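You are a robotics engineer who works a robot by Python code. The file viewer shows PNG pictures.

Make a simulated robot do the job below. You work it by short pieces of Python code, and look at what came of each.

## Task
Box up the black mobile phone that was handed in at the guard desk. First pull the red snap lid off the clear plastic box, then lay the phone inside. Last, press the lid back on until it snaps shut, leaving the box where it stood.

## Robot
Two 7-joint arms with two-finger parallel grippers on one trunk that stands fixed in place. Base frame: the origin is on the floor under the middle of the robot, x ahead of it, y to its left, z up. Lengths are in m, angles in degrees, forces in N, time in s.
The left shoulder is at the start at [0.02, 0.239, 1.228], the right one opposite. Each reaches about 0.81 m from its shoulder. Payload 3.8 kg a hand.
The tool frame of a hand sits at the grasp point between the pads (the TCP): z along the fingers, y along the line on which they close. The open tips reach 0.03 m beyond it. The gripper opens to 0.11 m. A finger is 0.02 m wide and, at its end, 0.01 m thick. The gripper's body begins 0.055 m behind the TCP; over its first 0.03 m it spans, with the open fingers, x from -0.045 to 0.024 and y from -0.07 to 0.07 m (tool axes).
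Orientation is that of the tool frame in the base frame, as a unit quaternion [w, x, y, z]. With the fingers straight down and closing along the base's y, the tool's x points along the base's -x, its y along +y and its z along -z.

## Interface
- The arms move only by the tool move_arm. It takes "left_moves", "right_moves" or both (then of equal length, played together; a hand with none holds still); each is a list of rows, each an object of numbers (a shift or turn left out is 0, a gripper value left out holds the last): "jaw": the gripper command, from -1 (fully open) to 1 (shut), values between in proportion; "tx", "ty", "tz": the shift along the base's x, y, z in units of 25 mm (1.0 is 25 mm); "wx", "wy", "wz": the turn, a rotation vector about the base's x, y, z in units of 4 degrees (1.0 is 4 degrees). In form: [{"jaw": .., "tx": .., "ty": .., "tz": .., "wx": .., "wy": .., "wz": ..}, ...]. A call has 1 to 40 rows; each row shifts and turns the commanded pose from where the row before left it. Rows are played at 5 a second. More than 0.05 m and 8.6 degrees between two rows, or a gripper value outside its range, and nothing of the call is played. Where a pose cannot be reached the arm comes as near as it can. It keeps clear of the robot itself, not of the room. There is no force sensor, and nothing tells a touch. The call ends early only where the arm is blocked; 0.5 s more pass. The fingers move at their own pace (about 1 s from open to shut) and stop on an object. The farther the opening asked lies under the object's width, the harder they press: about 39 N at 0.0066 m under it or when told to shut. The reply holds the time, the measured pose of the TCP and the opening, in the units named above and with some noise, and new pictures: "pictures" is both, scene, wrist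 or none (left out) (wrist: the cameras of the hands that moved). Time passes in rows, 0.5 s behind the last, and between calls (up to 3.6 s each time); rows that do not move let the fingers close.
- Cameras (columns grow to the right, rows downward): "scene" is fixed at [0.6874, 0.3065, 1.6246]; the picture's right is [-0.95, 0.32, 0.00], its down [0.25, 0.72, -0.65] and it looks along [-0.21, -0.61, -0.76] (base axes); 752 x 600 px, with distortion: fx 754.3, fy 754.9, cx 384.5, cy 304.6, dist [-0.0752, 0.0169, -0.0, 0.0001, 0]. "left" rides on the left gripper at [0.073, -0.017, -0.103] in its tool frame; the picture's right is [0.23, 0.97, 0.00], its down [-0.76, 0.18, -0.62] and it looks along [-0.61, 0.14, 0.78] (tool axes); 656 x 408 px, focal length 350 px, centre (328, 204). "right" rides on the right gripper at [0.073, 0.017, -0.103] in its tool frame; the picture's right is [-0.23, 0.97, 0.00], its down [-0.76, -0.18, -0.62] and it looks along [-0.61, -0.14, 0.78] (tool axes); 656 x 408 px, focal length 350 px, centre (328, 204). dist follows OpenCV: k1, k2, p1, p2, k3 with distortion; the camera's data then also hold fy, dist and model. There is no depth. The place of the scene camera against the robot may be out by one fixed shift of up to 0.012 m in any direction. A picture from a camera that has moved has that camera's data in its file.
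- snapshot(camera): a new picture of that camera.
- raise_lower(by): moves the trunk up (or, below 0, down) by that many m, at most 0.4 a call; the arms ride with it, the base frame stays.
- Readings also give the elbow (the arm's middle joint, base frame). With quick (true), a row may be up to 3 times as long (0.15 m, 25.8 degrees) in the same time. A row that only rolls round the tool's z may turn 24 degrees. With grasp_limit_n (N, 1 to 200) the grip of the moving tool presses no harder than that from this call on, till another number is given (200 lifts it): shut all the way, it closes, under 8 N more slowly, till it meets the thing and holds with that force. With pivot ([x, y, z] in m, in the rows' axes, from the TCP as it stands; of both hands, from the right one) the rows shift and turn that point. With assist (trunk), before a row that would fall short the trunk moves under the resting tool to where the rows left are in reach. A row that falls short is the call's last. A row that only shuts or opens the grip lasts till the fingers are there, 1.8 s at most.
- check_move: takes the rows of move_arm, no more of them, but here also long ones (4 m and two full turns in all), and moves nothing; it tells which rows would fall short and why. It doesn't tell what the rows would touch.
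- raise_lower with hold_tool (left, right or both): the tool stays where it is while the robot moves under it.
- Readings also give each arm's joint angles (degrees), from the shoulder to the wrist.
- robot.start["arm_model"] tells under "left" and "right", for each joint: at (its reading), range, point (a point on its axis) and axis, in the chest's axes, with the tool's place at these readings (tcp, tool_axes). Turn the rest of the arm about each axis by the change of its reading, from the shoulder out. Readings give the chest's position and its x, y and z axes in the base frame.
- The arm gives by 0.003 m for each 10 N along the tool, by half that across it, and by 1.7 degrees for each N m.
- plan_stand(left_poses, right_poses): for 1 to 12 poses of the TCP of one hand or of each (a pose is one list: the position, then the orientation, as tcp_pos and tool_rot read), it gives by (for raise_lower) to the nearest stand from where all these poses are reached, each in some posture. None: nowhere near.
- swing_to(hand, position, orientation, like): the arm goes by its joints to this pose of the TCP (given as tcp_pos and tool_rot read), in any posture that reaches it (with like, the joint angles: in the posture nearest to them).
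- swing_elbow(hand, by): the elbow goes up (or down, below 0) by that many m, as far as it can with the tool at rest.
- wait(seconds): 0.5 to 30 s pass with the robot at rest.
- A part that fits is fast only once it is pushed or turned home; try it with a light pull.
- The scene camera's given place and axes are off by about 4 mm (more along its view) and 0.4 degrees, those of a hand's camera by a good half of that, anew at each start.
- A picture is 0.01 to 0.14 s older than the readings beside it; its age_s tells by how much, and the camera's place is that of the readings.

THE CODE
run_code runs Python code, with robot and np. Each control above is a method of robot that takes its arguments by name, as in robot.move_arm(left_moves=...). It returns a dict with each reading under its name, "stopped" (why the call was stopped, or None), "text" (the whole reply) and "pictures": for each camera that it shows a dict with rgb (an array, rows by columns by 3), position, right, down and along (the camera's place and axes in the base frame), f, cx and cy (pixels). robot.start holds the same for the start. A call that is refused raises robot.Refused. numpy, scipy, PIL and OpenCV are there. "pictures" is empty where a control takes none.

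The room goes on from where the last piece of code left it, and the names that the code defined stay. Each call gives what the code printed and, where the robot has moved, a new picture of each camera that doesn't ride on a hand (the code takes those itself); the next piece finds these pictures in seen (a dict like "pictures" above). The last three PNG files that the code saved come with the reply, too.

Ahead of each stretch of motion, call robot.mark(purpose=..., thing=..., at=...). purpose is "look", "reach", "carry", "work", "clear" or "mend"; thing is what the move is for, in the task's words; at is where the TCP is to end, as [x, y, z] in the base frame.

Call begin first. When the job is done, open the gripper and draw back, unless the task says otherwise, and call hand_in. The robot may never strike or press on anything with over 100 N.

Request:
begin()

```text
The code runs in /workdir/runs/start0.
t: 0.0
left_tcp_pos: [0.4628, 0.0835, 1.1886]
left_tool_rot: [0.0, 0.0, 1.0, 0.0]
left_gripper_width: 0.1099
left_joint angles: [104.6, 22.8, -84.2, 86.6, -77.0, 102.1, -114.0]
left_elbow: [0.3173, 0.3363, 1.3093]
right_tcp_pos: [0.3908, -0.2907, 1.1487]
right_tool_rot: [0.0, 0.001, 1.0, 0.0]
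right_gripper_width: 0.1101
right_joint angles: [84.7, 58.5, -62.6, 113.4, -83.2, 112.0, -124.3]
right_elbow: [0.2106, -0.498, 1.2243]
trunk travel left (down, up): [-0.325, 0.245]
chest position: [0.0, 0.0006, 1.2283]
chest axes: [[1.0, -0.0004, 0.0], [0.0004, 1.0, 0.0], [0.0, 0.0, 1.0]]
at 0 s; pictures: scene
```

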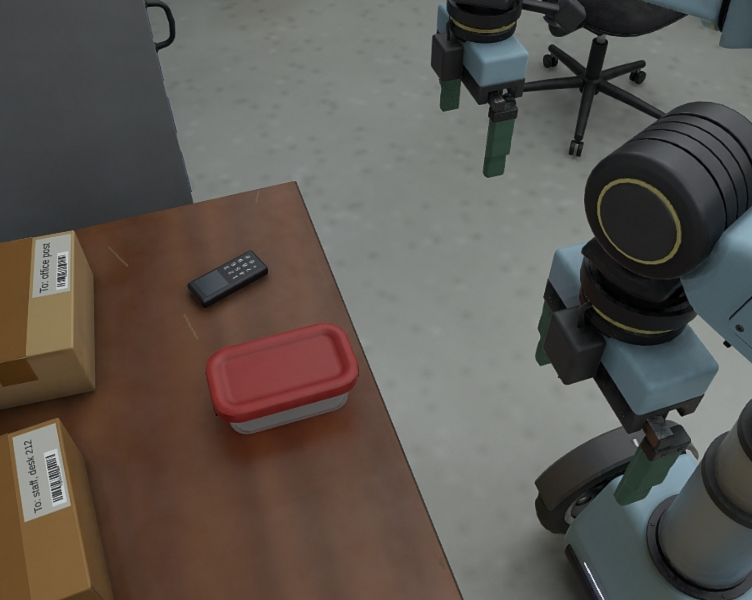

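```python
from PIL import Image
import pprint
s=robot.start
for k,v in s.items():
    if k!='pictures': print(k, v)
print(s['pictures'].keys())
for c in ['scene','left','right']:
    r=robot.snapshot(camera=c)
    p=r['pictures'][c]
    print(c,{k:v for k,v in p.items() if k!='rgb'})
    globals()['P_'+c]=p
    Image.fromarray(p['rgb']).save(f'{c}0.png')
```

```text
stopped None
text t: 0.0
left_tcp_pos: [0.4628, 0.0835, 1.1886]
left_tool_rot: [0.0, 0.0, 1.0, 0.0]
left_gripper_width: 0.1099
left_joint angles: [104.6, 22.8, -84.2, 86.6, -77.0, 102.1, -114.0]
left_elbow: [0.3173, 0.3363, 1.3093]
right_tcp_pos: [0.3908, -0.2907, 1.1487]
right_tool_rot: [0.0, 0.001, 1.0, 0.0]
right_gripper_width: 0.1101
right_joint angles: [84.7, 58.5, -62.6, 113.4, -83.2, 112.0, -124.3]
right_elbow: [0.2106, -0.498, 1.2243]
trunk travel left (down, up): [-0.325, 0.245]
chest position: [0.0, 0.0006, 1.2283]
chest axes: [[1.0, -0.0004, 0.0], [0.0004, 1.0, 0.0], [0.0, 0.0, 1.0]]
t 0.0
left_tcp_pos [0.4628, 0.0835, 1.1886]
left_tool_rot [0.0, 0.0, 1.0, 0.0]
left_gripper_width 0.1099
left_joint angles [104.6, 22.8, -84.2, 86.6, -77.0, 102.1, -114.0]
left_elbow [0.3173, 0.3363, 1.3093]
right_tcp_pos [0.3908, -0.2907, 1.1487]
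right_tool_rot [0.0, 0.001, 1.0, 0.0]
right_gripper_width 0.1101
right_joint angles [84.7, 58.5, -62.6, 113.4, -83.2, 112.0, -124.3]
right_elbow [0.2106, -0.498, 1.2243]
trunk travel left (down, up) [-0.325, 0.245]
chest position [0.0, 0.0006, 1.2283]
chest axes [[1.0, -0.0004, 0.0], [0.0004, 1.0, 0.0], [0.0, 0.0, 1.0]]
arm_model {'left': {'at': [104.61, 22.77, -84.16, 86.63, -76.96, 102.05, -114.04], 'range': [[-66.0, 170.0], [-23.0, 147.0], [-147.0, 147.0], [2.0, 144.0], [-164.0, 164.0], [-115.0, 115.0], [-172.0, 172.0]], 'point': [[0.02, 0.1698, 0.0], [0.02, 0.2388, 0.0], [0.1063, 0.2762, 0.0225], [0.3179, 0.3364, 0.0808], [0.3817, 0.2644, 0.1072], [0.4624, 0.0837, 0.1495], [0.4624, 0.0837, 0.0945]], 'axis': [[0.0, -1.0, 0.0], [-0.2522, 0.0, 0.9677], [-0.8923, -0.387, -0.2326], [0.289, -0.0937, -0.9527], [-0.3988, 0.8929, -0.2088], [0.9131, 0.4078, 0.0001], [-0.0001, 0.0, 1.0]], 'slides': [False, False, False, False, False, False, False], 'tcp': [0.4624, 0.0837, -0.0405], 'tool_axes': [[-1.0, -0.0005, -0.0001], [-0.0005, 1.0, 0.0], [0.0001, 0.0, -1.0]]}, 'right': {'at': [84.66, 58.46, -62.62, 113.4, -83.23, 111.98, -124.34], 'range': [[-66.0, 170.0], [-23.0, 147.0], [-147.0, 147.0], [2.0, 144.0], [-164.0, 164.0], [-115.0, 115.0], [-172.0, 172.0]], 'point': [[0.02, -0.1698, 0.0], [0.02, -0.2388, 0.0], [0.0704, -0.3212, -0.0047], [0.2115, -0.4998, -0.0042], [0.2849, -0.4447, 0.0347], [0.3909, -0.2899, 0.1106], [0.3909, -0.2899, 0.0556]], 'axis': [[0.0, -1.0, 0.0], [-0.0931, 0.0, -0.9957], [0.5208, -0.8523, -0.0487], [-0.3076, -0.2405, 0.9206], [0.5239, 0.7648, 0.3749], [-0.825, 0.5651, 0.0], [0.0003, 0.0005, -1.0]], 'slides': [False, False, False, False, False, False, False], 'tcp': [0.3909, -0.2898, -0.0794], 'tool_axes': [[-1.0, 0.0012, -0.0003], [0.0012, 1.0, 0.0005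], [0.0003, 0.0005, -1.0]]}}
dict_keys(['scene', 'right', 'left'])
scene {'position': array([0.6874, 0.3065, 1.6246]), 'right': array([-0.9467,  0.3222,  0.    ]), 'down': array([ 0.2452,  0.7203, -0.6489]), 'along': array([-0.2091, -0.6143, -0.7609]), 'f': 754.3, 'cx': 384.5, 'cy': 304.6, 'fy': 754.9, 'dist': array([-0.0752,  0.0169, -0.    ,  0.0001,  0.    ]), 'model': 'radial', 'age_s': 0.124}
left {'position': array([0.3904, 0.0668, 1.291 ]), 'right': array([-0.2256,  0.9742, -0.0016]), 'down': array([0.7621, 0.1775, 0.6226]), 'along': array([ 0.6069,  0.1392, -0.7825]), 'f': 350.1, 'cx': 328.0, 'cy': 204.0, 'age_s': 0.133}
right {'position': array([ 0.3177, -0.2726,  1.2519]), 'right': array([2.288e-01, 9.735e-01, 1.000e-04]), 'down': array([ 0.7608, -0.1789,  0.6237]), 'along': array([ 0.6072, -0.1427, -0.7816]), 'f': 350.1, 'cx': 328.0, 'cy': 204.0, 'age_s': 0.137}
at 0 s; pictures: scene0.png, left0.png, right0.png
```

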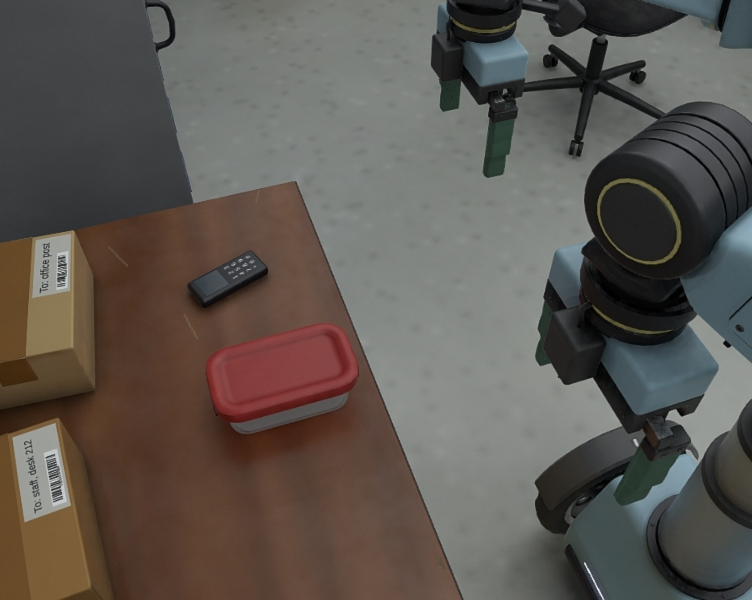

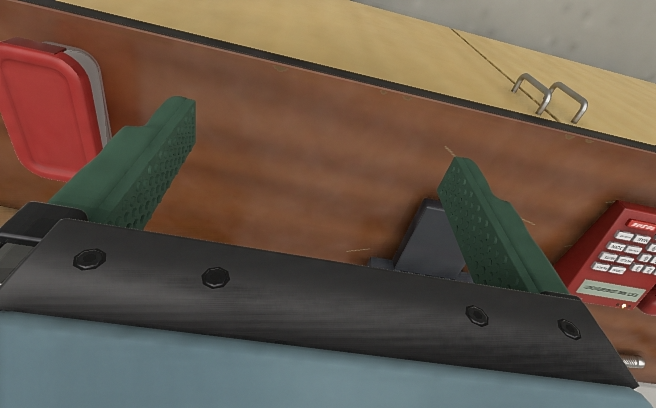

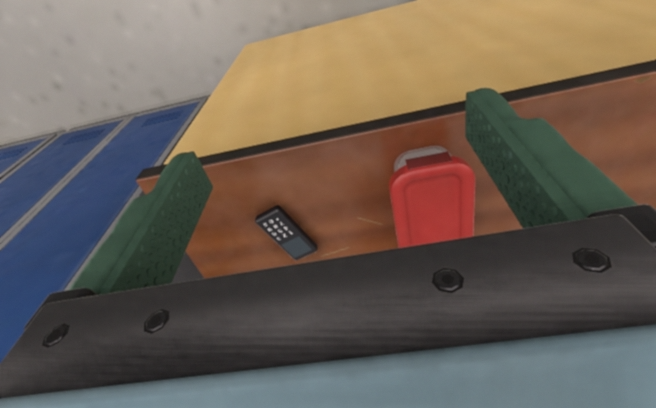

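```python
import cv2
def crop(p,x0,y0,x1,y1,k,name,grid=True):
    rgb=p['rgb'] if isinstance(p,dict) else p
    im=cv2.resize(np.ascontiguousarray(rgb[y0:y1,x0:x1]),None,fx=k,fy=k,interpolation=cv2.INTER_CUBIC)
    if grid:
        st=20 if k>=4 else 50
        for x in range((x0//st+1)*st,x1,st):
            X=int((x-x0+0.5)*k); cv2.line(im,(X,0),(X,8),(255,255,0),1); cv2.putText(im,str(x),(X-12,20),0,0.4,(255,255,0),1)
        for y in range((y0//st+1)*st,y1,st):
            Y=int((y-y0+0.5)*k); cv2.line(im,(0,Y),(8,Y),(255,255,0),1); cv2.putText(im,str(y),(10,Y+4),0,0.4,(255,255,0),1)
    Image.fromarray(im).save(name)
crop(P_scene,170,230,390,450,5,'a.png')
crop(P_right,230,110,510,280,4,'b.png')
crop(P_left,0,20,160,200,5,'c.png')
```

```text
at 0 s; pictures: a.png, b.png, c.png
```

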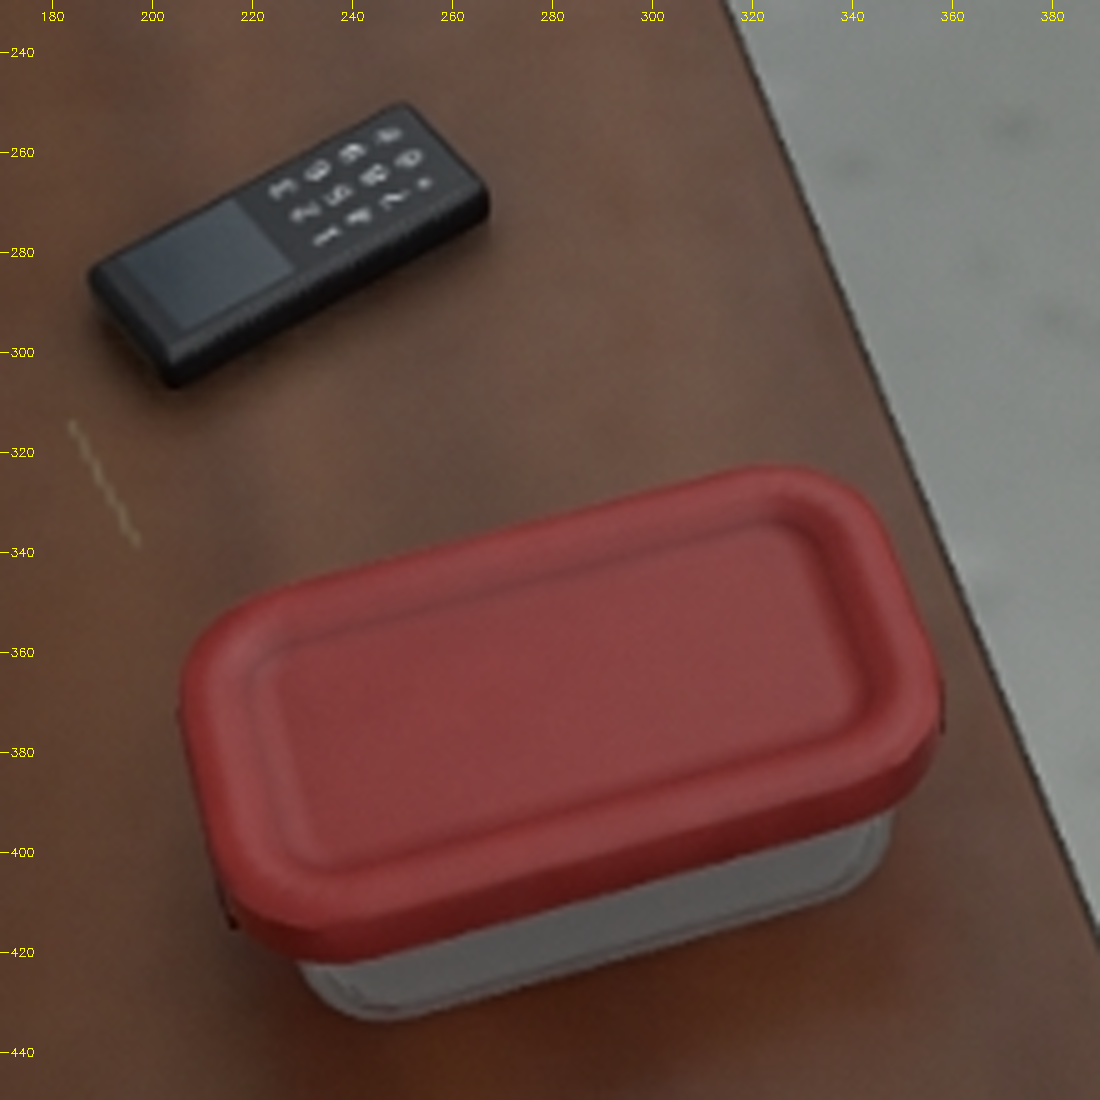

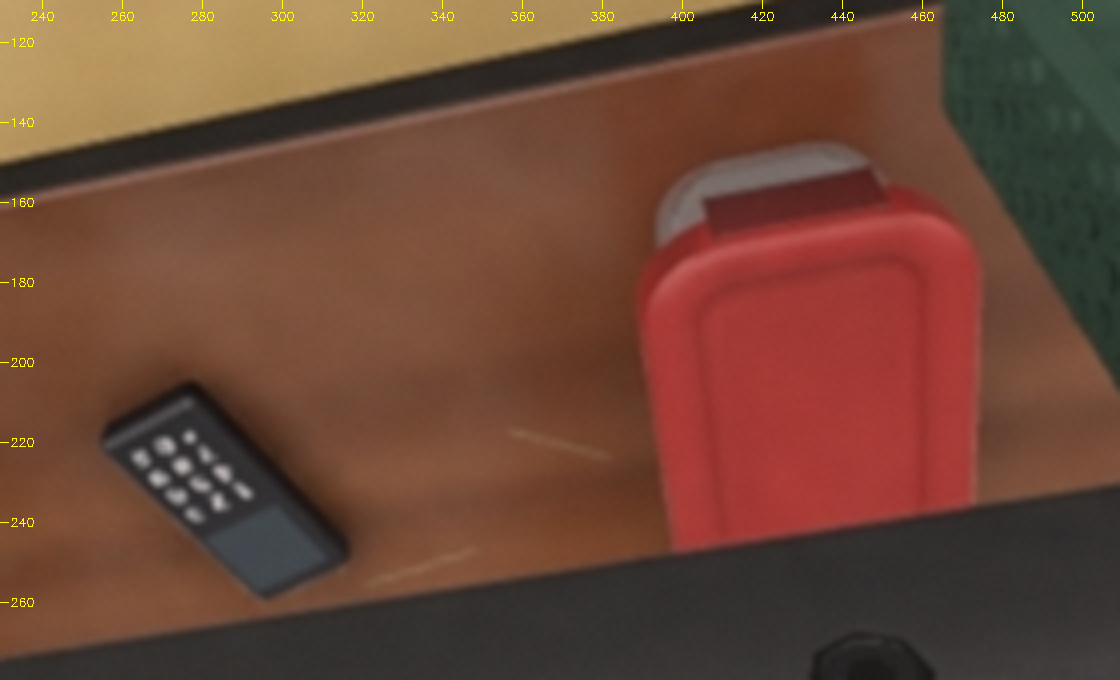

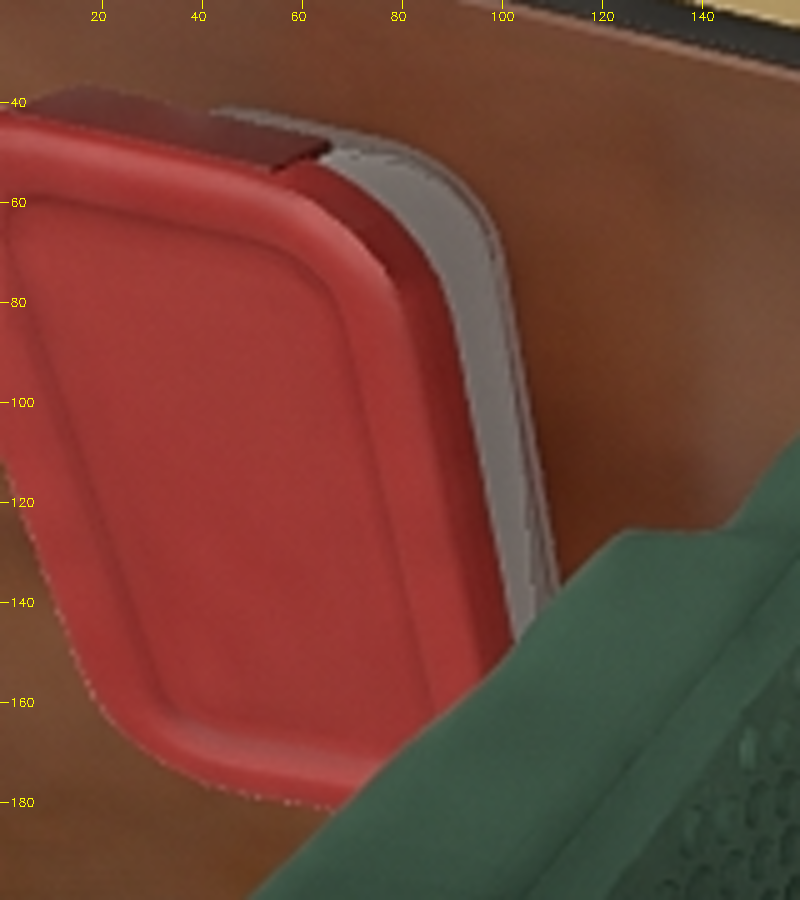

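```python
def ray(p,u,v):
    fy=p.get('fy',p['f'])
    if 'dist' in p and p['dist'] is not None:
        K=np.array([[p['f'],0,p['cx']],[0,fy,p['cy']],[0,0,1.]])
        x,y=cv2.undistortPoints(np.array([[[u,v]]],float),K,np.array(p['dist'],float)).ravel()
    else: x,y=(u-p['cx'])/p['f'],(v-p['cy'])/fy
    d=x*np.array(p['right'])+y*np.array(p['down'])+np.array(p['along'])
    return np.array(p['position']),d/np.linalg.norm(d)
def proj(p,X):
    X=np.atleast_2d(X)-np.array(p['position'])
    z=X@p['along']; x=X@p['right']/z; y=X@p['down']/z
    if 'dist' in p and p['dist'] is not None:
        k1,k2,p1,p2,k3=p['dist']; r2=x*x+y*y; g=1+k1*r2+k2*r2*r2+k3*r2**3
        x,y=x*g+2*p1*x*y+p2*(r2+2*x*x),y*g+p1*(r2+2*y*y)+2*p2*x*y
    return np.stack([p['f']*x+p['cx'],p.get('fy',p['f'])*y+p['cy']],1)
def tri(obs):
    A=np.zeros((3,3));b=np.zeros(3);R=[]
    for p,u,v in obs:
        o,d=ray(p,u,v);M=np.eye(3)-np.outer(d,d);A+=M;b+=M@o;R.append((o,M))
    X=np.linalg.solve(A,b)
    return X.round(4),[round(float(np.linalg.norm(M@(X-o))),4) for o,M in R]
def onz(p,u,v,z):
    o,d=ray(p,u,v);return o+d*(z-o[2])/d[2]
S,Rr,L=P_scene,P_right,P_left
print('scratch a',tri([(S,183.5,313.5),(Rr,357,217)]),tri([(S,197,339),(Rr,382,224)]))
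print('key1',tri([(S,234.5,277),(Rr,290.5,232)]))
print('key3',tri([(S,226,267),(Rr,278,238)]))
print('key#',tri([(S,247.5,256.5),(Rr,264.5,224)]))
print('key*',tri([(S,254.5,266),(Rr,277,218.5)]))
print('screen',tri([(S,206,296),(Rr,311.5,249.5)]))
print('screen',tri([(S,228.5,284),(Rr,299,235)]))
print('clip bottom corner +y',tri([(Rr,447,151),(L,65.5,49)]))
print('clip top corner +y',tri([(Rr,452,159.5),(L,54.5,53.5)]))
print('clip bottom corner -y',tri([(Rr,405,159.5),(L,15,37)]))
```

```text
scratch a (array([ 0.707 , -0.3367,  0.8563]), [0.0447, 0.0447]) (array([ 0.705 , -0.2934,  0.8678]), [0.0317, 0.0317])
key1 (array([ 0.6563, -0.4115,  0.8701]), [0.0029, 0.0029])
key3 (array([ 0.6638, -0.4336,  0.8702]), [0.0029, 0.0029])
key# (array([ 0.6316, -0.4435,  0.8706]), [0.0027, 0.0027])
key* (array([ 0.626 , -0.4226,  0.8703]), [0.0029, 0.0029])
screen (array([ 0.6994, -0.3903,  0.8701]), [0.0026, 0.0026])
screen (array([ 0.6663, -0.4015,  0.8694]), [0.0034, 0.0034])
clip bottom corner +y (array([ 0.5536, -0.1845,  0.8927]), [0.002, 0.002])
clip top corner +y (array([ 0.5529, -0.1841,  0.9125]), [0.0017, 0.0017])
clip bottom corner -y (array([ 0.5531, -0.2336,  0.8931]), [0.0015, 0.0015])
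at 0 s; pictures: none, as the robot has not moved
```

```python
print('scratch a',tri([(S,183.5,313.5),(Rr,321,255.5)]),tri([(S,197,339),(Rr,348.5,247)]))
for z in (0.85,0.855,0.86):
    print(z,'edge S',onz(S,296,181,z).round(4),onz(S,463,598,z).round(4),'edge R',onz(Rr,232,161,z).round(4),onz(Rr,460,114,z).round(4),'L',onz(L,100,21,z).round(4),onz(L,640,146,z).round(4))
# red masks
def redmask(p):
    a=p['rgb'].astype(float);r,g,b=a[...,0],a[...,1],a[...,2]
    return (r>1.7*g)&(b>0.78*g)&(r>50)
for n,p in (('S',S),('R',Rr),('L',L)):
    m=redmask(p); im=p['rgb'].copy(); im[m]=[0,255,0]; Image.fromarray(im).save(f'm{n}.png')
```

```text
scratch a (array([ 0.7336, -0.384 ,  0.8536]), [0.0031, 0.0031]) (array([ 0.7237, -0.3354,  0.854 ]), [0.0027, 0.0027])
0.85 edge S [ 0.5241 -0.6056  0.85  ] [0.5255 0.0801 0.85  ] edge R [ 0.5289 -0.4541  0.85  ] [ 0.5301 -0.1573  0.85  ] L [ 0.532  -0.1675  0.85  ] [0.5294 0.553  0.85  ]
0.855 edge S [ 0.5251 -0.5998  0.855 ] [0.5266 0.0815 0.855 ] edge R [ 0.5263 -0.4519  0.855 ] [ 0.5275 -0.1587  0.855 ] L [ 0.5304 -0.1648  0.855 ] [0.5278 0.5475 0.855 ]
0.86 edge S [ 0.5262 -0.5939  0.86  ] [0.5276 0.083  0.86  ] edge R [ 0.5237 -0.4496  0.86  ] [ 0.5249 -0.1601  0.86  ] L [ 0.5288 -0.1622  0.86  ] [0.5262 0.542  0.86  ]
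at 0 s; pictures: mS.png, mR.png, mL.png
```

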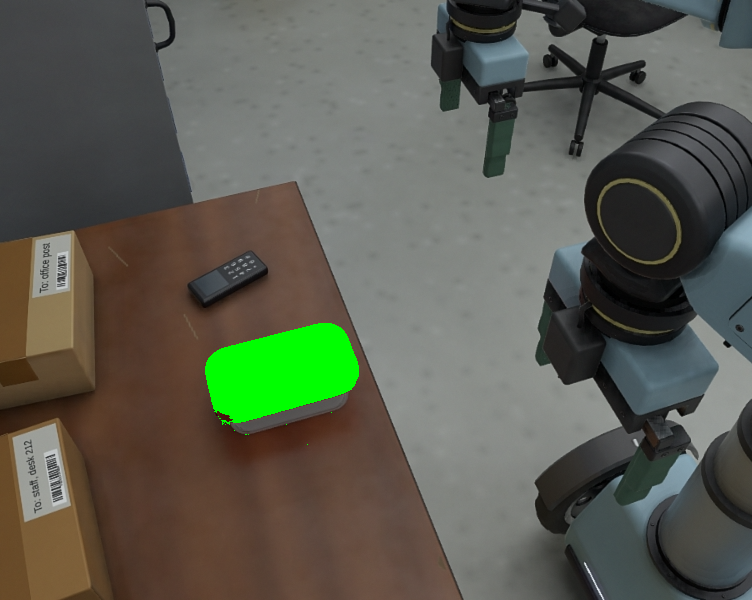

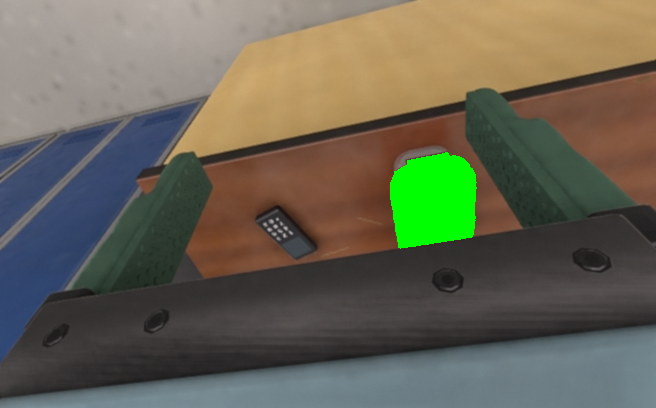

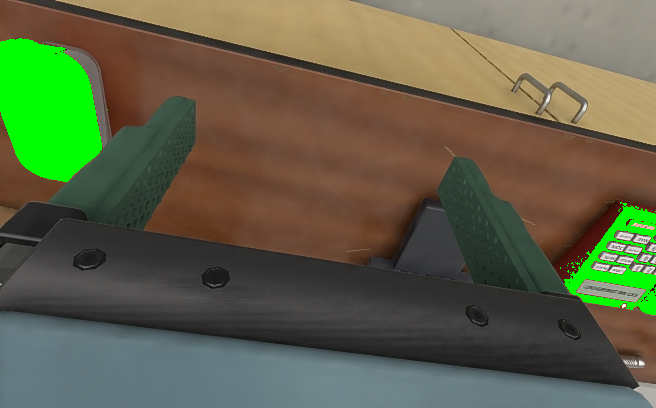

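```python
from scipy.optimize import least_squares
from scipy.spatial import ConvexHull
def rrect(cx,cy,yaw,a,b,r,z,n=10):
    pts=[]
    for sx,sy,a0 in ((1,1,0),(-1,1,90),(-1,-1,180),(1,-1,270)):
        for t in np.radians(np.linspace(a0,a0+90,n)):
            pts.append((sx*(a-r)+r*np.cos(t),sy*(b-r)+r*np.sin(t)))
    pts=np.array(pts);c,s_=np.cos(np.radians(yaw)),np.sin(np.radians(yaw))
    return np.c_[cx+c*pts[:,0]-s_*pts[:,1],cy+s_*pts[:,0]+c*pts[:,1],np.full(len(pts),z)]
def lidpts(cx,cy,yaw,a,b,r,z0,z1,e=0.005):
    out=[rrect(cx,cy,yaw,a,b,r,z0)]
    for t in np.radians([0,22,45,68,90]):
        d=e*(1-np.cos(t)); out.append(rrect(cx,cy,yaw,a-d,b-d,r-d,z1-e+e*np.sin(t)))
    return np.vstack(out)
def hulld(p,X,uv):
    h=ConvexHull(proj(p,X));return (np.array(uv)@h.equations[:,:2].T+h.equations[:,2]).max(1)
def cs(pts,x0,y0,k): return [((x/k+x0-0.5),(y/k+y0-0.5)) for x,y in pts]
lidS=cs([(183,680),(200,640),(240,607),(300,585),(400,558),(500,531),(600,504),(700,476),(770,464),(830,476),(870,510),(900,570),(925,630),(940,690),(935,755),(915,795),(880,812),(800,835),(700,863),(600,892),(500,920),(400,948),(340,962),(290,958),(250,935),(220,890),(200,810),(187,740)],170,230,5)
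lidR=cs([(673,548),(660,450),(648,360),(640,300),(648,265),(670,238),(900,185),(940,197),(970,230),(982,280),(980,380),(976,500)],230,110,4)
lidL=cs([(340,175),(400,220),(435,275),(455,340),(480,470),(500,570),(512,635),(5,480),(40,570),(75,660),(110,725),(160,770),(220,793),(320,808)],0,20,5)
def shifted(p,d):
    q=dict(p);q['position']=np.array(p['position'])+d;return q
def res(x):
    X=lidpts(*x[:8]); 
    return np.r_[hulld(shifted(S,x[8:11]),X,lidS),hulld(Rr,X,lidR),hulld(shifted(L,x[11:14]),X,lidL),x[8:11]/0.007,x[11:14]/0.002]
x0=[0.64,-0.21,0,0.085,0.047,0.02,0.9,0.92,0,0,0,0,0,0]
o=least_squares(res,x0,x_scale=[.001,.001,1]+[.001]*11);print(o.x.round(4),np.abs(o.fun).max(),o.fun.std())
lid0=o.x.copy()
boxS=cs([(298,965),(320,998),(350,1015),(390,1021),(450,1010),(550,982),(650,954),(750,925),(840,897),(875,875),(890,840)],170,230,5)
boxR=cs([(656,230),(662,195),(690,168),(740,155),(810,141),(850,148)],230,110,4)
boxL=cs([(230,108),(330,127),(410,148),(460,180),(495,235),(520,350),(545,490),(558,570)],0,20,5)
def res2(x):
    X=np.vstack([rrect(lid0[0],lid0[1],lid0[2],x[0],x[1],x[2],x[3]),rrect(lid0[0],lid0[1],lid0[2],x[0],x[1],x[2],0.9)])
    return np.r_[hulld(shifted(S,lid0[8:11]),X,boxS),hulld(Rr,X,boxR),hulld(shifted(L,lid0[11:14]),X,boxL)]
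o2=least_squares(res2,[0.075,0.04,0.02,0.856],x_scale=0.001);print(o2.x.round(4),o2.fun.round(1))
S2=shifted(S,lid0[8:11])
print('scratch a',tri([(S2,183.5,313.5),(Rr,321,255.5)]),tri([(S2,197,339),(Rr,348.5,247)]))
print('key1',tri([(S2,234.5,277),(Rr,290.5,232)]))
```

```text
[ 6.349e-01 -2.081e-01  9.790e-02  8.450e-02  4.910e-02  2.820e-02
  9.051e-01  9.202e-01 -1.500e-03  3.200e-03 -2.900e-03 -1.800e-03
  4.000e-04 -9.000e-04] 1.0847118262197455 0.3567955679534263
[0.0726 0.0371 0.0228 0.8567] [ 0.8  0.3 -0.  -0.1  0.4  0.5  0.6  0.4  0.2  0.7 -0.2  0.2  1.2  1.4
  0.8  0.8 -0.3 -1.1 -1.  -1.1 -0.7 -1.2 -0.7 -0.4 -0.6]
scratch a (array([ 0.733 , -0.3826,  0.8518]), [0.0008, 0.0008]) (array([ 0.7232, -0.334 ,  0.852 ]), [0.0005, 0.0005])
key1 (array([ 0.6557, -0.4101,  0.8683]), [0.0006, 0.0006])
at 0 s; pictures: none, as the robot has not moved
```

```python
crop(L,20,80,220,250,5,'a.png')
crop(L,420,140,600,310,5,'b.png')
crop(S,420,40,540,190,6,'c.png')
```

```text
at 0 s; pictures: a.png, b.png, c.png
```

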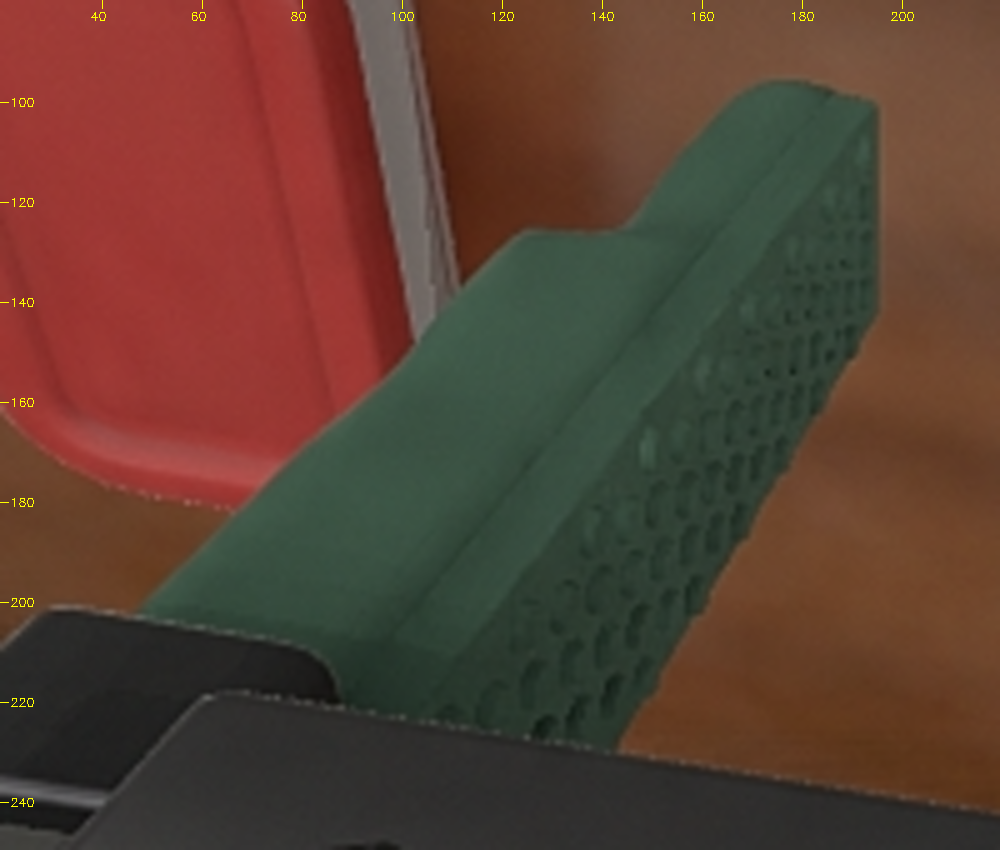

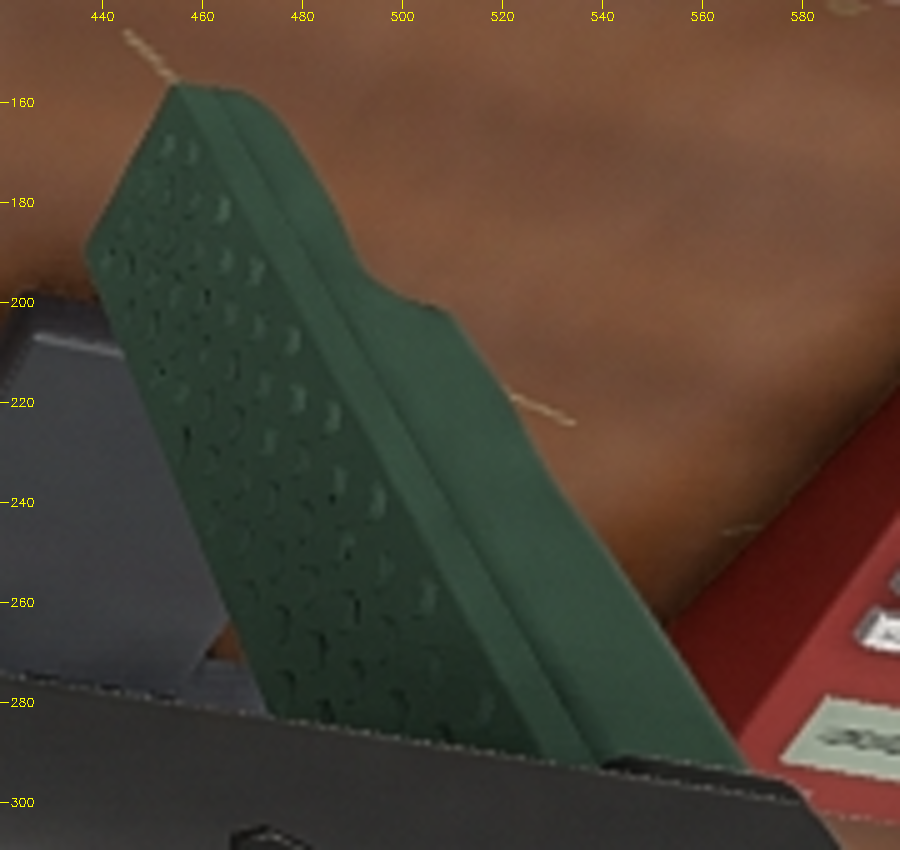

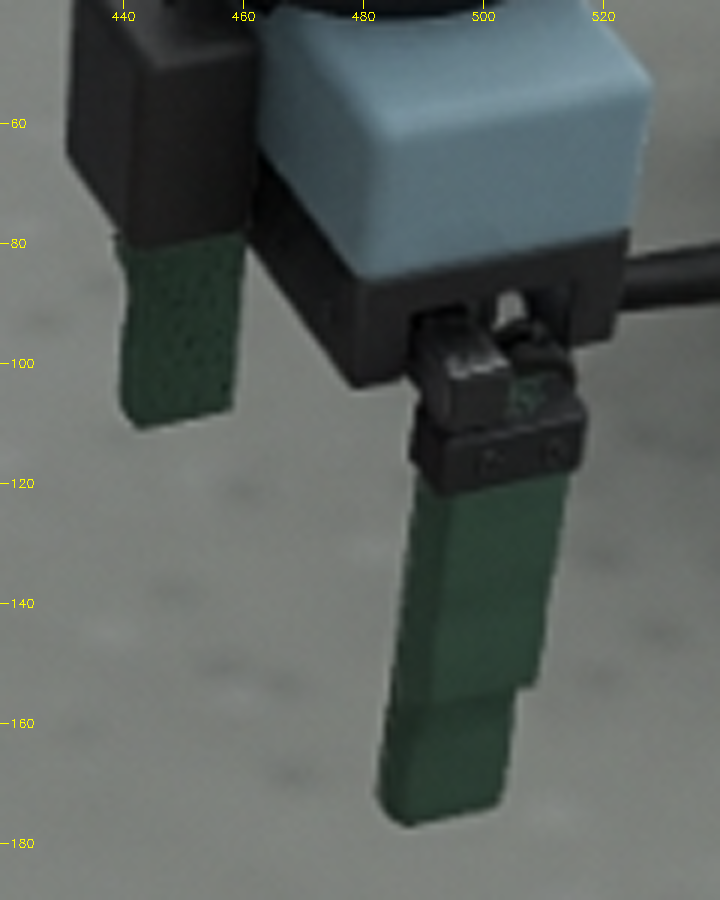

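```python
from scipy.spatial.transform import Rotation as Rot
def q2R(q): return Rot.from_quat([q[1],q[2],q[3],q[0]])
def R2q(R):
    x,y,z,w=R.as_quat();return [float(w),float(x),float(y),float(z)]
Tp=np.array(s['left_tcp_pos']);TR=q2R(s['left_tool_rot'])
def ontool(p,u,v,ax,val):
    o,d=ray(p,u,v);o=TR.inv().apply(o-Tp);d=TR.inv().apply(d);return (o+d*(val-o[ax])/d[ax]).round(4)
for uv in cs([(877,102),(835,92),(745,90),(630,228),(525,231),(385,378),(140,612),(460,650),(45,608),(330,660)],20,80,5): print(ontool(L,*uv,0,0.01))
print()
for uv in cs([(175,85),(280,115),(365,275),(450,313),(550,475),(750,770),(545,750)],420,140,5): print(ontool(L,*uv,0,0.01))
# phone
phS=cs([(88,282),(100,265),(200,210),(300,155),(392,104),(410,103),(450,145),(486,187),(489,212),(400,267),(300,322),(185,386),(165,385),(125,340),(93,298)],170,230,5)
phR=cs([(102,435),(140,407),(185,381),(200,385),(270,462),(345,542),(347,558),(310,578),(270,597),(255,595),(180,522),(105,448)],230,110,4)
def res3(x):
    X=lidpts(x[0],x[1],x[2],x[3],x[4],0.005,x[5]+0.002,x[6],e=0.003)
    return np.r_[hulld(S2,X,phS),hulld(Rr,X,phR)]
o3=least_squares(res3,[0.66,-0.42,18,0.052,0.022,0.853,0.868],x_scale=[.001,.001,1,.001,.001,.001,.001]);print(o3.x.round(4),o3.fun.round(1))
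# parcels
for uv in [(95,390),(62,419),(113,598),(0,410)]: print(onz(S2,*uv,0.853).round(3))
```

```text
[ 0.01   -0.0547  0.0271]
[ 0.01   -0.0579  0.0272]
[ 0.01   -0.0635  0.0244]
[ 0.01   -0.0628  0.0017]
[ 0.01   -0.068  -0.0012]
[ 0.01   -0.0676 -0.019 ]
[ 0.01   -0.0679 -0.0399]
[ 0.01   -0.0546 -0.0389]
[ 0.01   -0.0714 -0.0406]
[ 0.01   -0.0593 -0.0409]

[0.01   0.0524 0.0259]
[0.01   0.0616 0.0245]
[0.01   0.0602 0.0016]
[ 0.01    0.0659 -0.0014]
[ 0.01    0.0654 -0.0187]
[ 0.01    0.066  -0.0421]
[ 0.01    0.0529 -0.0431]
[ 0.6647 -0.4197 19.8977  0.052   0.0223  0.8536  0.8661] [ 0.5 -0.   0.3  0.7  1.1  1.   0.3 -0.  -0.2  0.1  0.1  0.3  0.1  0.2
  0.4 -0.4 -0.6  0.   0.3 -0.3 -0.4  0.  -0.9 -0.8 -0.6 -0.8 -1.2]
[ 0.858 -0.295  0.853]
[ 0.9   -0.265  0.853]
[ 0.864 -0.028  0.853]
[ 0.973 -0.302  0.853]
at 0 s; pictures: none, as the robot has not moved
```

```python
R0=q2R([0,0,1,0])
def ori(tilt,yaw=0): # tilt: fingers lean forward from straight down
    return Rot.from_euler('z',yaw,degrees=True)*Rot.from_euler('y',-tilt,degrees=True)*R0
print(ori(80).as_matrix().round(2))
def pose(p,R): return list(map(float,p))+R2q(R)
LP=[pose([0.587,-0.208,0.879],ori(80)),pose([0.51,-0.208,0.89],ori(80))]
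RP=[pose([0.627,-0.208,0.935],ori(15)),pose([0.627,-0.208,1.0],ori(15)),pose([0.62,-0.06,0.885],ori(15)),pose([0.62,-0.06,0.99],ori(15)),
    pose([0.654,-0.424,0.887],ori(27,20)),pose([0.654,-0.424,0.98],ori(27,20)),pose([0.625,-0.208,0.89],ori(27))]
r=robot.plan_stand(left_poses=LP,right_poses=RP);print(r['text'] if 'text' in r else r)
r=robot.plan_stand(left_poses=LP);print(r['text'] if 'text' in r else r)
r=robot.plan_stand(right_poses=RP);print(r['text'] if 'text' in r else r)
```

```text
[[-0.17  0.    0.98]
 [ 0.    1.    0.  ]
 [-0.98  0.   -0.17]]
by: None
by: None
by: None
at 0 s; pictures: scene
```

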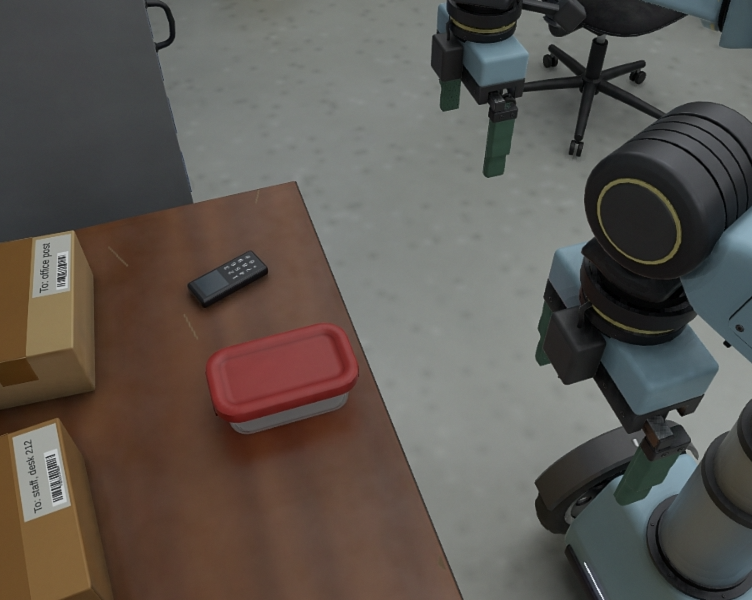

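```python
for p in LP: print('L',np.round(p,3),robot.plan_stand(left_poses=[p])['text'])
for p in RP: print('R',np.round(p,3),robot.plan_stand(right_poses=[p])['text'])
```

```text
L [ 0.587 -0.208  0.879  0.643  0.     0.766  0.   ] by: None
L [ 0.51  -0.208  0.89   0.643  0.     0.766  0.   ] by: None
R [ 0.627 -0.208  0.935  0.131  0.     0.991  0.   ] by: -0.1
R [ 0.627 -0.208  1.     0.131  0.     0.991  0.   ] by: 0.0
R [ 0.62  -0.06   0.885  0.131  0.     0.991  0.   ] by: -0.1
R [ 0.62  -0.06   0.99   0.131  0.     0.991  0.   ] by: 0.0
R [ 0.654 -0.424  0.887  0.23  -0.169  0.958  0.041] by: None
R [ 0.654 -0.424  0.98   0.23  -0.169  0.958  0.041] by: None
R [ 0.625 -0.208  0.89   0.233  0.     0.972  0.   ] by: -0.1
at 0 s; pictures: scene
```

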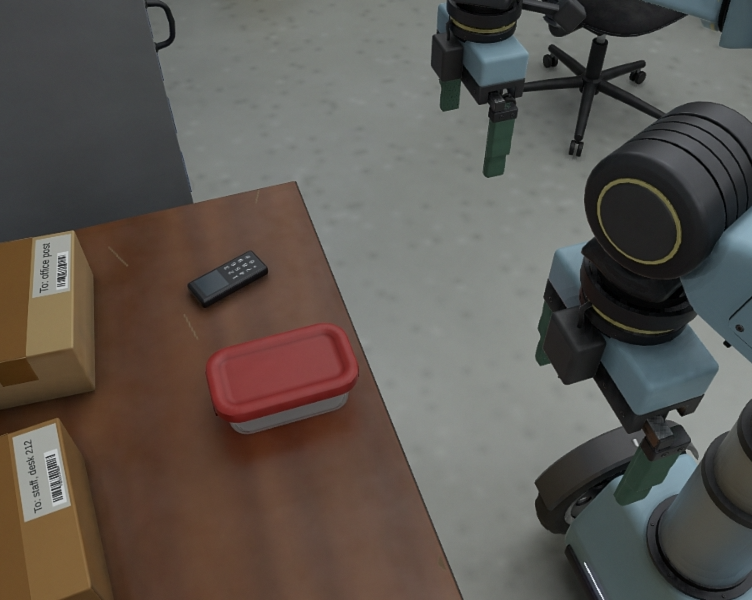

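```python
AM=robot.start['arm_model']
def fk(side,q,full=False):
    m=AM[side];R=np.eye(3);t=np.zeros(3);pts=[]
    for i in range(7):
        p=np.array(m['point'][i]);a=np.array(m['axis'][i]);a=a/np.linalg.norm(a)
        pts.append(R@p+t)
        Ri=Rot.from_rotvec(a*np.radians(q[i]-m['at'][i])).as_matrix()
        t=R@(p-Ri@p)+t;R=R@Ri
    P=R@np.array(m['tcp'])+t;O=R@np.array(m['tool_axes']).T
    return (P,O,np.array(pts)) if full else (P,O)
def ik(side,P,R,zs,q0=None,margin=2,w=0.0):
    m=AM[side];rg=np.array(m['range']);q0=np.clip(np.array(m['at'] if q0 is None else q0,float),rg[:,0]+margin+.01,rg[:,1]-margin-.01)
    Pc=np.array(P)-[0,0.0006,zs];Rm=R.as_matrix()
    def f(q):
        p,O=fk(side,q);return np.r_[(p-Pc)*1000,Rot.from_matrix(O@Rm.T).as_rotvec()*300,w*(q-q0)]
    o=least_squares(f,q0,bounds=(rg[:,0]+margin,rg[:,1]-margin),max_nfev=60)
    return o.x,np.linalg.norm(o.fun[:3]),np.degrees(np.linalg.norm(o.fun[3:6])/300)
for zs in (1.05,0.98,0.92):
  for yaw in (0,-5,-10,-15,-20):
    q,e,a=ik('left',[0.587,-0.208,0.879],ori(80,yaw),zs,margin=1)
    print(zs,yaw,q.round(0),round(e,1),round(a,1),(fk('left',q,True)[2][3]+[0,0,zs]).round(3))
for yaw in (-10,-15,-20,-25,-30):
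    print(yaw,robot.plan_stand(left_poses=[pose([0.587,-0.208,0.879],ori(80,yaw))])['text'])
for y in (-0.19,-0.17,-0.15,-0.13,-0.11):
    print(y,robot.plan_stand(left_poses=[pose([0.587,y,0.879],ori(80,0))])['text'])
for t in (30,35,40,45):
    print(t,robot.plan_stand(right_poses=[pose([0.65,-0.425,0.885],ori(t,20))])['text'], ik('right',[0.65,-0.425,0.885],ori(t,20),1.03))
```

```text
1.05 0 [  87.  -22. -114.   57. -163.   72.  -71.] 26.6 3.1 [0.308 0.093 1.025]
1.05 -5 [  88.  -22. -116.   58. -163.   68.  -70.] 17.5 2.1 [0.308 0.093 1.029]
1.05 -10 [  90.  -22. -120.   58. -163.   63.  -68.] 9.6 1.2 [0.309 0.094 1.036]
1.05 -15 [  92.  -22. -124.   59. -163.   59.  -63.] 3.9 0.6 [0.31  0.095 1.046]
1.05 -20 [  96.  -22. -129.   62. -163.   53.  -57.] 2.4 0.6 [0.311 0.097 1.063]
0.98 0 [  91.  -22. -105.   57. -163.   75.  -79.] 15.8 1.8 [0.308 0.092 0.977]
0.98 -5 [  92.  -22. -107.   57. -163.   70.  -79.] 5.3 0.6 [0.308 0.092 0.979]
0.98 -10 [  94.  -21. -110.   59. -162.   65.  -76.] 0.0 0.0 [0.311 0.098 0.99 ]
0.98 -15 [  96.  -18. -113.   63. -162.   61.  -73.] 0.0 0.0 [0.317 0.111 1.002]
0.98 -20 [ 100.  -17. -118.   66. -161.   55.  -68.] 0.0 0.0 [0.318 0.118 1.02 ]
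0.92 0 [  94.  -22.  -97.   57. -163.   76.  -87.] 11.2 1.3 [0.307 0.091 0.936]
0.92 -5 [  94.  -22.  -98.   56. -163.   72.  -87.] 0.0 0.0 [0.307 0.091 0.937]
0.92 -10 [ 101.  -20. -108.   61. -154.   65.  -80.] 0.0 0.0 [0.309 0.102 0.969]
0.92 -15 [ 104.  -17. -110.   65. -154.   60.  -78.] 0.0 0.0 [0.313 0.116 0.981]
0.92 -20 [ 107.  -16. -115.   68. -153.   54.  -73.] 0.0 0.0 [0.312 0.124 0.999]
-10 by: -0.3
-15 by: -0.3
-20 by: -0.3
-25 by: -0.3
-30 by: -0.3
-0.19 by: None
-0.17 by: -0.3
-0.15 by: -0.3
-0.13 by: -0.3
-0.11 by: -0.3
30 by: -0.1 (array([ 102.1799076 ,   53.05761654, -108.23801973,   74.06153136,
        -89.99773974,   51.94282832, -170.        ]), np.float64(36.56799564861108), np.float64(9.419385888665094))
35 by: -0.2 (array([ 102.91680535,   54.75295423, -110.46990202,   75.88703626,
        -89.99925638,   45.67090039, -170.        ]), np.float64(32.44659273664183), np.float64(8.65151998493116))
40 by: -0.2 (array([ 103.69384061,   56.29710281, -112.97243168,   77.51453766,
        -89.99904281,   39.11407338, -170.        ]), np.float64(28.74122086512579), np.float64(7.900497904581951))
45 by: -0.2 (array([ 104.45467057,   57.65007973, -115.67257281,   78.89411842,
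        -90.00079887,   32.3041891 , -170.        ]), np.float64(25.40738578073163), np.float64(7.166649760566782))
at 0 s; pictures: scene
```

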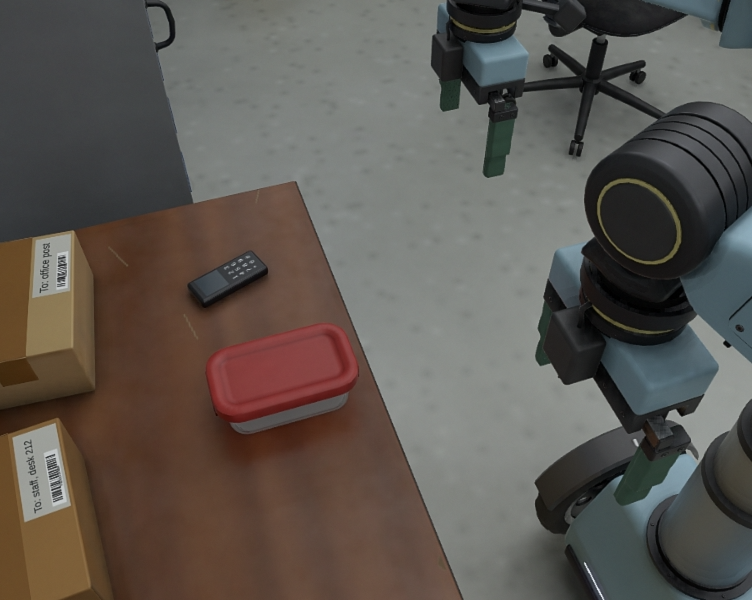

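```python
rng=np.random.default_rng(0)
def fam(side,P,R,zs,n=25,margin=3):
    rg=np.array(AM[side]['range']);out=[]
    for i in range(n):
        q0=rng.uniform(rg[:,0],rg[:,1]);q0[0]=rng.uniform(40,140);q0[3]=60
        q,e,a=ik(side,P,R,zs,q0,margin)
        if e<0.5 and a<0.2: out.append(q)
    return sorted(out,key=lambda q:q[2])
for t in (35,45):
    print('phone',t)
    for q in fam('right',[0.65,-0.425,0.885],ori(t,20),0.93): print(q.round(0),(fk('right',q,True)[2][3]+[0,0,.93]).round(3))
print('lid')
for q in fam('right',[0.622,-0.208,0.93],ori(25,0),0.93,15): print(q.round(0),(fk('right',q,True)[2][3]+[0,0,.93]).round(3))
```

```text
phone 35
[ 123.   40. -142.   52.  -37.   53.  153.] [ 0.25  -0.432  1.051]
[ 112.   46. -113.   52.  -63.   61.  161.] [ 0.25  -0.451  1.012]
[ 93.  46. -71.  52.  88. -74. -16.] [ 0.262 -0.453  0.954]
[ 91.  46. -65.  52.  84. -77. -16.] [ 0.264 -0.451  0.946]
[ 85.  43. -51.  52.  74. -81. -17.] [ 0.271 -0.443  0.928]
[  83.   42.  -45.   52. -110.   84.  162.] [ 0.275 -0.438  0.92 ]
[ 82.  41. -42.  52.  68. -85. -18.] [ 0.277 -0.436  0.917]
[ 79.  38. -33.  52.  60. -88. -20.] [ 0.283 -0.426  0.906]
[ 77.  35. -22.  52.  51. -92. -22.] [ 0.291 -0.412  0.895]
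[ 76.  32. -16.  52.  45. -94. -24.] [ 0.296 -0.403  0.89 ]
[  75.   28.   -7.   52. -143.   97.  152.] [ 0.304 -0.388  0.885]
[  75.   21.   10.   52. -161.  101.  145.] [ 0.318 -0.356  0.882]
[  75.   20.   10.   52. -161.  101.  145.] [ 0.318 -0.356  0.882]
[103.  -2.  93.  52. 111.  84. 110.] [ 0.335 -0.256  1.002]
[115.   1. 121.  52.  84.  70. 108.] [ 0.317 -0.272  1.053]
[118.   3. 127.  52.  78.  67. 109.] [ 0.312 -0.28   1.063]
[121.   6. 137.  52.  66.  62. 111.] [ 0.303 -0.295  1.077]
[123.   9. 144.  52.  59.  59. 113.] [ 0.297 -0.306  1.084]
phone 45
[ 126.   45. -144.   62.  -35.   39.  151.] [ 0.227 -0.456  1.051]
[ 91.  53. -73.  62.  92. -62. -14.] [ 0.235 -0.481  0.942]
[ 83.  51. -58.  62. -97.  67. 166.] [ 0.242 -0.475  0.92 ]
[ 77.  48. -43.  62.  74. -73. -15.] [ 0.251 -0.464  0.898]
[ 75.  47. -40.  62.  72. -75. -16.] [ 0.253 -0.46   0.892]
[ 73.  44. -32.  62.  67. -78. -17.] [ 0.259 -0.451  0.881]
[  72.   43.  -31.   62. -114.   79.  163.] [ 0.26 -0.45  0.88]
[ 70.  40. -23.  62.  60. -82. -19.] [ 0.268 -0.438  0.869]
[  68.   35.  -13.   62. -129.   87.  158.] [ 0.278 -0.42   0.857]
[  68.   34.  -10.   62. -131.   88.  157.] [ 0.281 -0.414  0.854]
[ 67.  32.  -6.  62.  45. -90. -25.] [ 0.286 -0.406  0.851]
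[ 67.  26.   4.  62.  36. -93. -29.] [ 0.297 -0.384  0.846]
[ 72.  12.  29.  62.   8. -99. -44.] [ 0.324 -0.32   0.856]
[ 81.   1.  53.  62. 161.  98. 120.] [ 0.341 -0.269  0.898]
[ 87.  -3.  66.  62. -32. -95. -67.] [ 0.343 -0.252  0.927]
[ 89.  -3.  68.  62. 145.  94. 112.] [ 0.344 -0.249  0.933]
[105.  -5.  98.  62. 118.  81. 100.] [ 0.334 -0.241  1.007]
[107.  -4. 102.  62. -66. -79. -81.] [ 0.332 -0.242  1.018]
[118.   0. 124.  62.  95.  66.  96.] [ 0.313 -0.265  1.066]
[123.   5. 136.  62.  83.  59.  96.] [ 0.3   -0.285  1.086]
[125.   7. 141.  62.  77.  55.  97.] [ 0.293 -0.297  1.094]
lid
[ 127.   23. -127.   67.  -65.   66. -145.] [ 0.275 -0.344  1.1  ]
[ 123.   26. -119.   67.  107.  -70.   36.] [ 0.281 -0.354  1.083]
[113.  29. -99.  67.  92. -80.  38.] [ 0.295 -0.367  1.042]
[109.  29. -91.  67.  87. -84.  38.] [ 0.301 -0.368  1.025]
[107.  29. -87.  67.  83. -86.  38.] [ 0.304 -0.368  1.016]
[ 103.   28.  -80.   67. -101.   89. -142.] [ 0.308 -0.367  1.003]
[  91.   24.  -56.   67.   60. -101.   33.] [ 0.324 -0.348  0.952]
[  82.   15.  -33.   67.   38. -111.   24.] [ 0.336 -0.309  0.91 ]
[ 80. -20.  28.  67. 143. 112. 163.] [ 0.328 -0.142  0.904]
at 0 s; pictures: none, as the robot has not moved
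```

```python
from scipy.spatial.transform import Slerp
from scipy.interpolate import PchipInterpolator
CMD={h:(np.array(robot.start[h+'_tcp_pos']),q2R(robot.start[h+'_tool_rot'])) for h in ('left','right')}
def jaw(w): return float(np.clip(1-2*w/0.11,-1,1))
def mkrows(start,poses,jaws=None):
    P,R=start;rows=[]
    for i,(p,r) in enumerate(poses):
        d=(np.array(p)-P)/0.025;w=np.degrees((r*R.inv()).as_rotvec())/4
        row=dict(tx=float(d[0]),ty=float(d[1]),tz=float(d[2]),wx=float(w[0]),wy=float(w[1]),wz=float(w[2]))
        if jaws is not None and jaws[i] is not None: row['jaw']=float(jaws[i])
        rows.append(row);P,R=np.array(p),r
    return rows
def path(start,keys):
    """keys: (row index, position, rotation); smooth through them, at rest at both ends"""
    ts=[0]+[k[0] for k in keys];Ps=[start[0]]+[np.array(k[1],float) for k in keys];Rs=[start[1]]+[k[2] for k in keys]
    V=np.array([np.r_[p,(r*start[1].inv()).as_rotvec()] for p,r in zip(Ps,Rs)])
    f=PchipInterpolator([-1]+ts+[ts[-1]+1],np.vstack([V[0],V,V[-1]]))
    return [(f(t)[:3],Rot.from_rotvec(f(t)[3:])*start[1]) for t in range(1,ts[-1]+1)]
def lim(rows): return max(np.linalg.norm([r['tx'],r['ty'],r['tz']])*.025 for r in rows),max(np.linalg.norm([r['wx'],r['wy'],r['wz']])*4 for r in rows)
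for dz in (0.30,0.32):
  for yaw in (-6,-8,-10):
    Rl=ori(82,yaw);G=np.array([0.585,-0.205,0.879+dz]);pre=G-0.075*Rl.apply([0,0,1])*[1,1,0]+[0,0,0.004]
    ps=path(CMD['left'],[(14,pre+[-0.015,0.01,0],Rl)])+path((pre+[-0.015,0.01,0],Rl),[(6,G,Rl)])
    r=robot.check_move(left_moves=mkrows(CMD['left'],ps));print(dz,yaw,r['text'])
```

```text
0.3 -6 left hand would fall short: row 18, 19, 20 (row 18: the arm would meet the other arm; short by 0.024 m and 0.0 degrees; the last pose is in reach with the trunk moved by -0.05 m; with assist the robot looks for a place from which the rows are in reach)
0.3 -8 every row is in reach
0.3 -10 every row is in reach
0.32 -6 left hand would fall short: row 18, 19, 20 (row 18: the arm would meet the other arm; short by 0.021 m and 0.0 degrees; the last pose is in reach with the trunk moved by -0.05 m; with assist the robot looks for a place from which the rows are in reach)
0.32 -8 every row is in reach
0.32 -10 every row is in reach
at 0 s; pictures: scene
```

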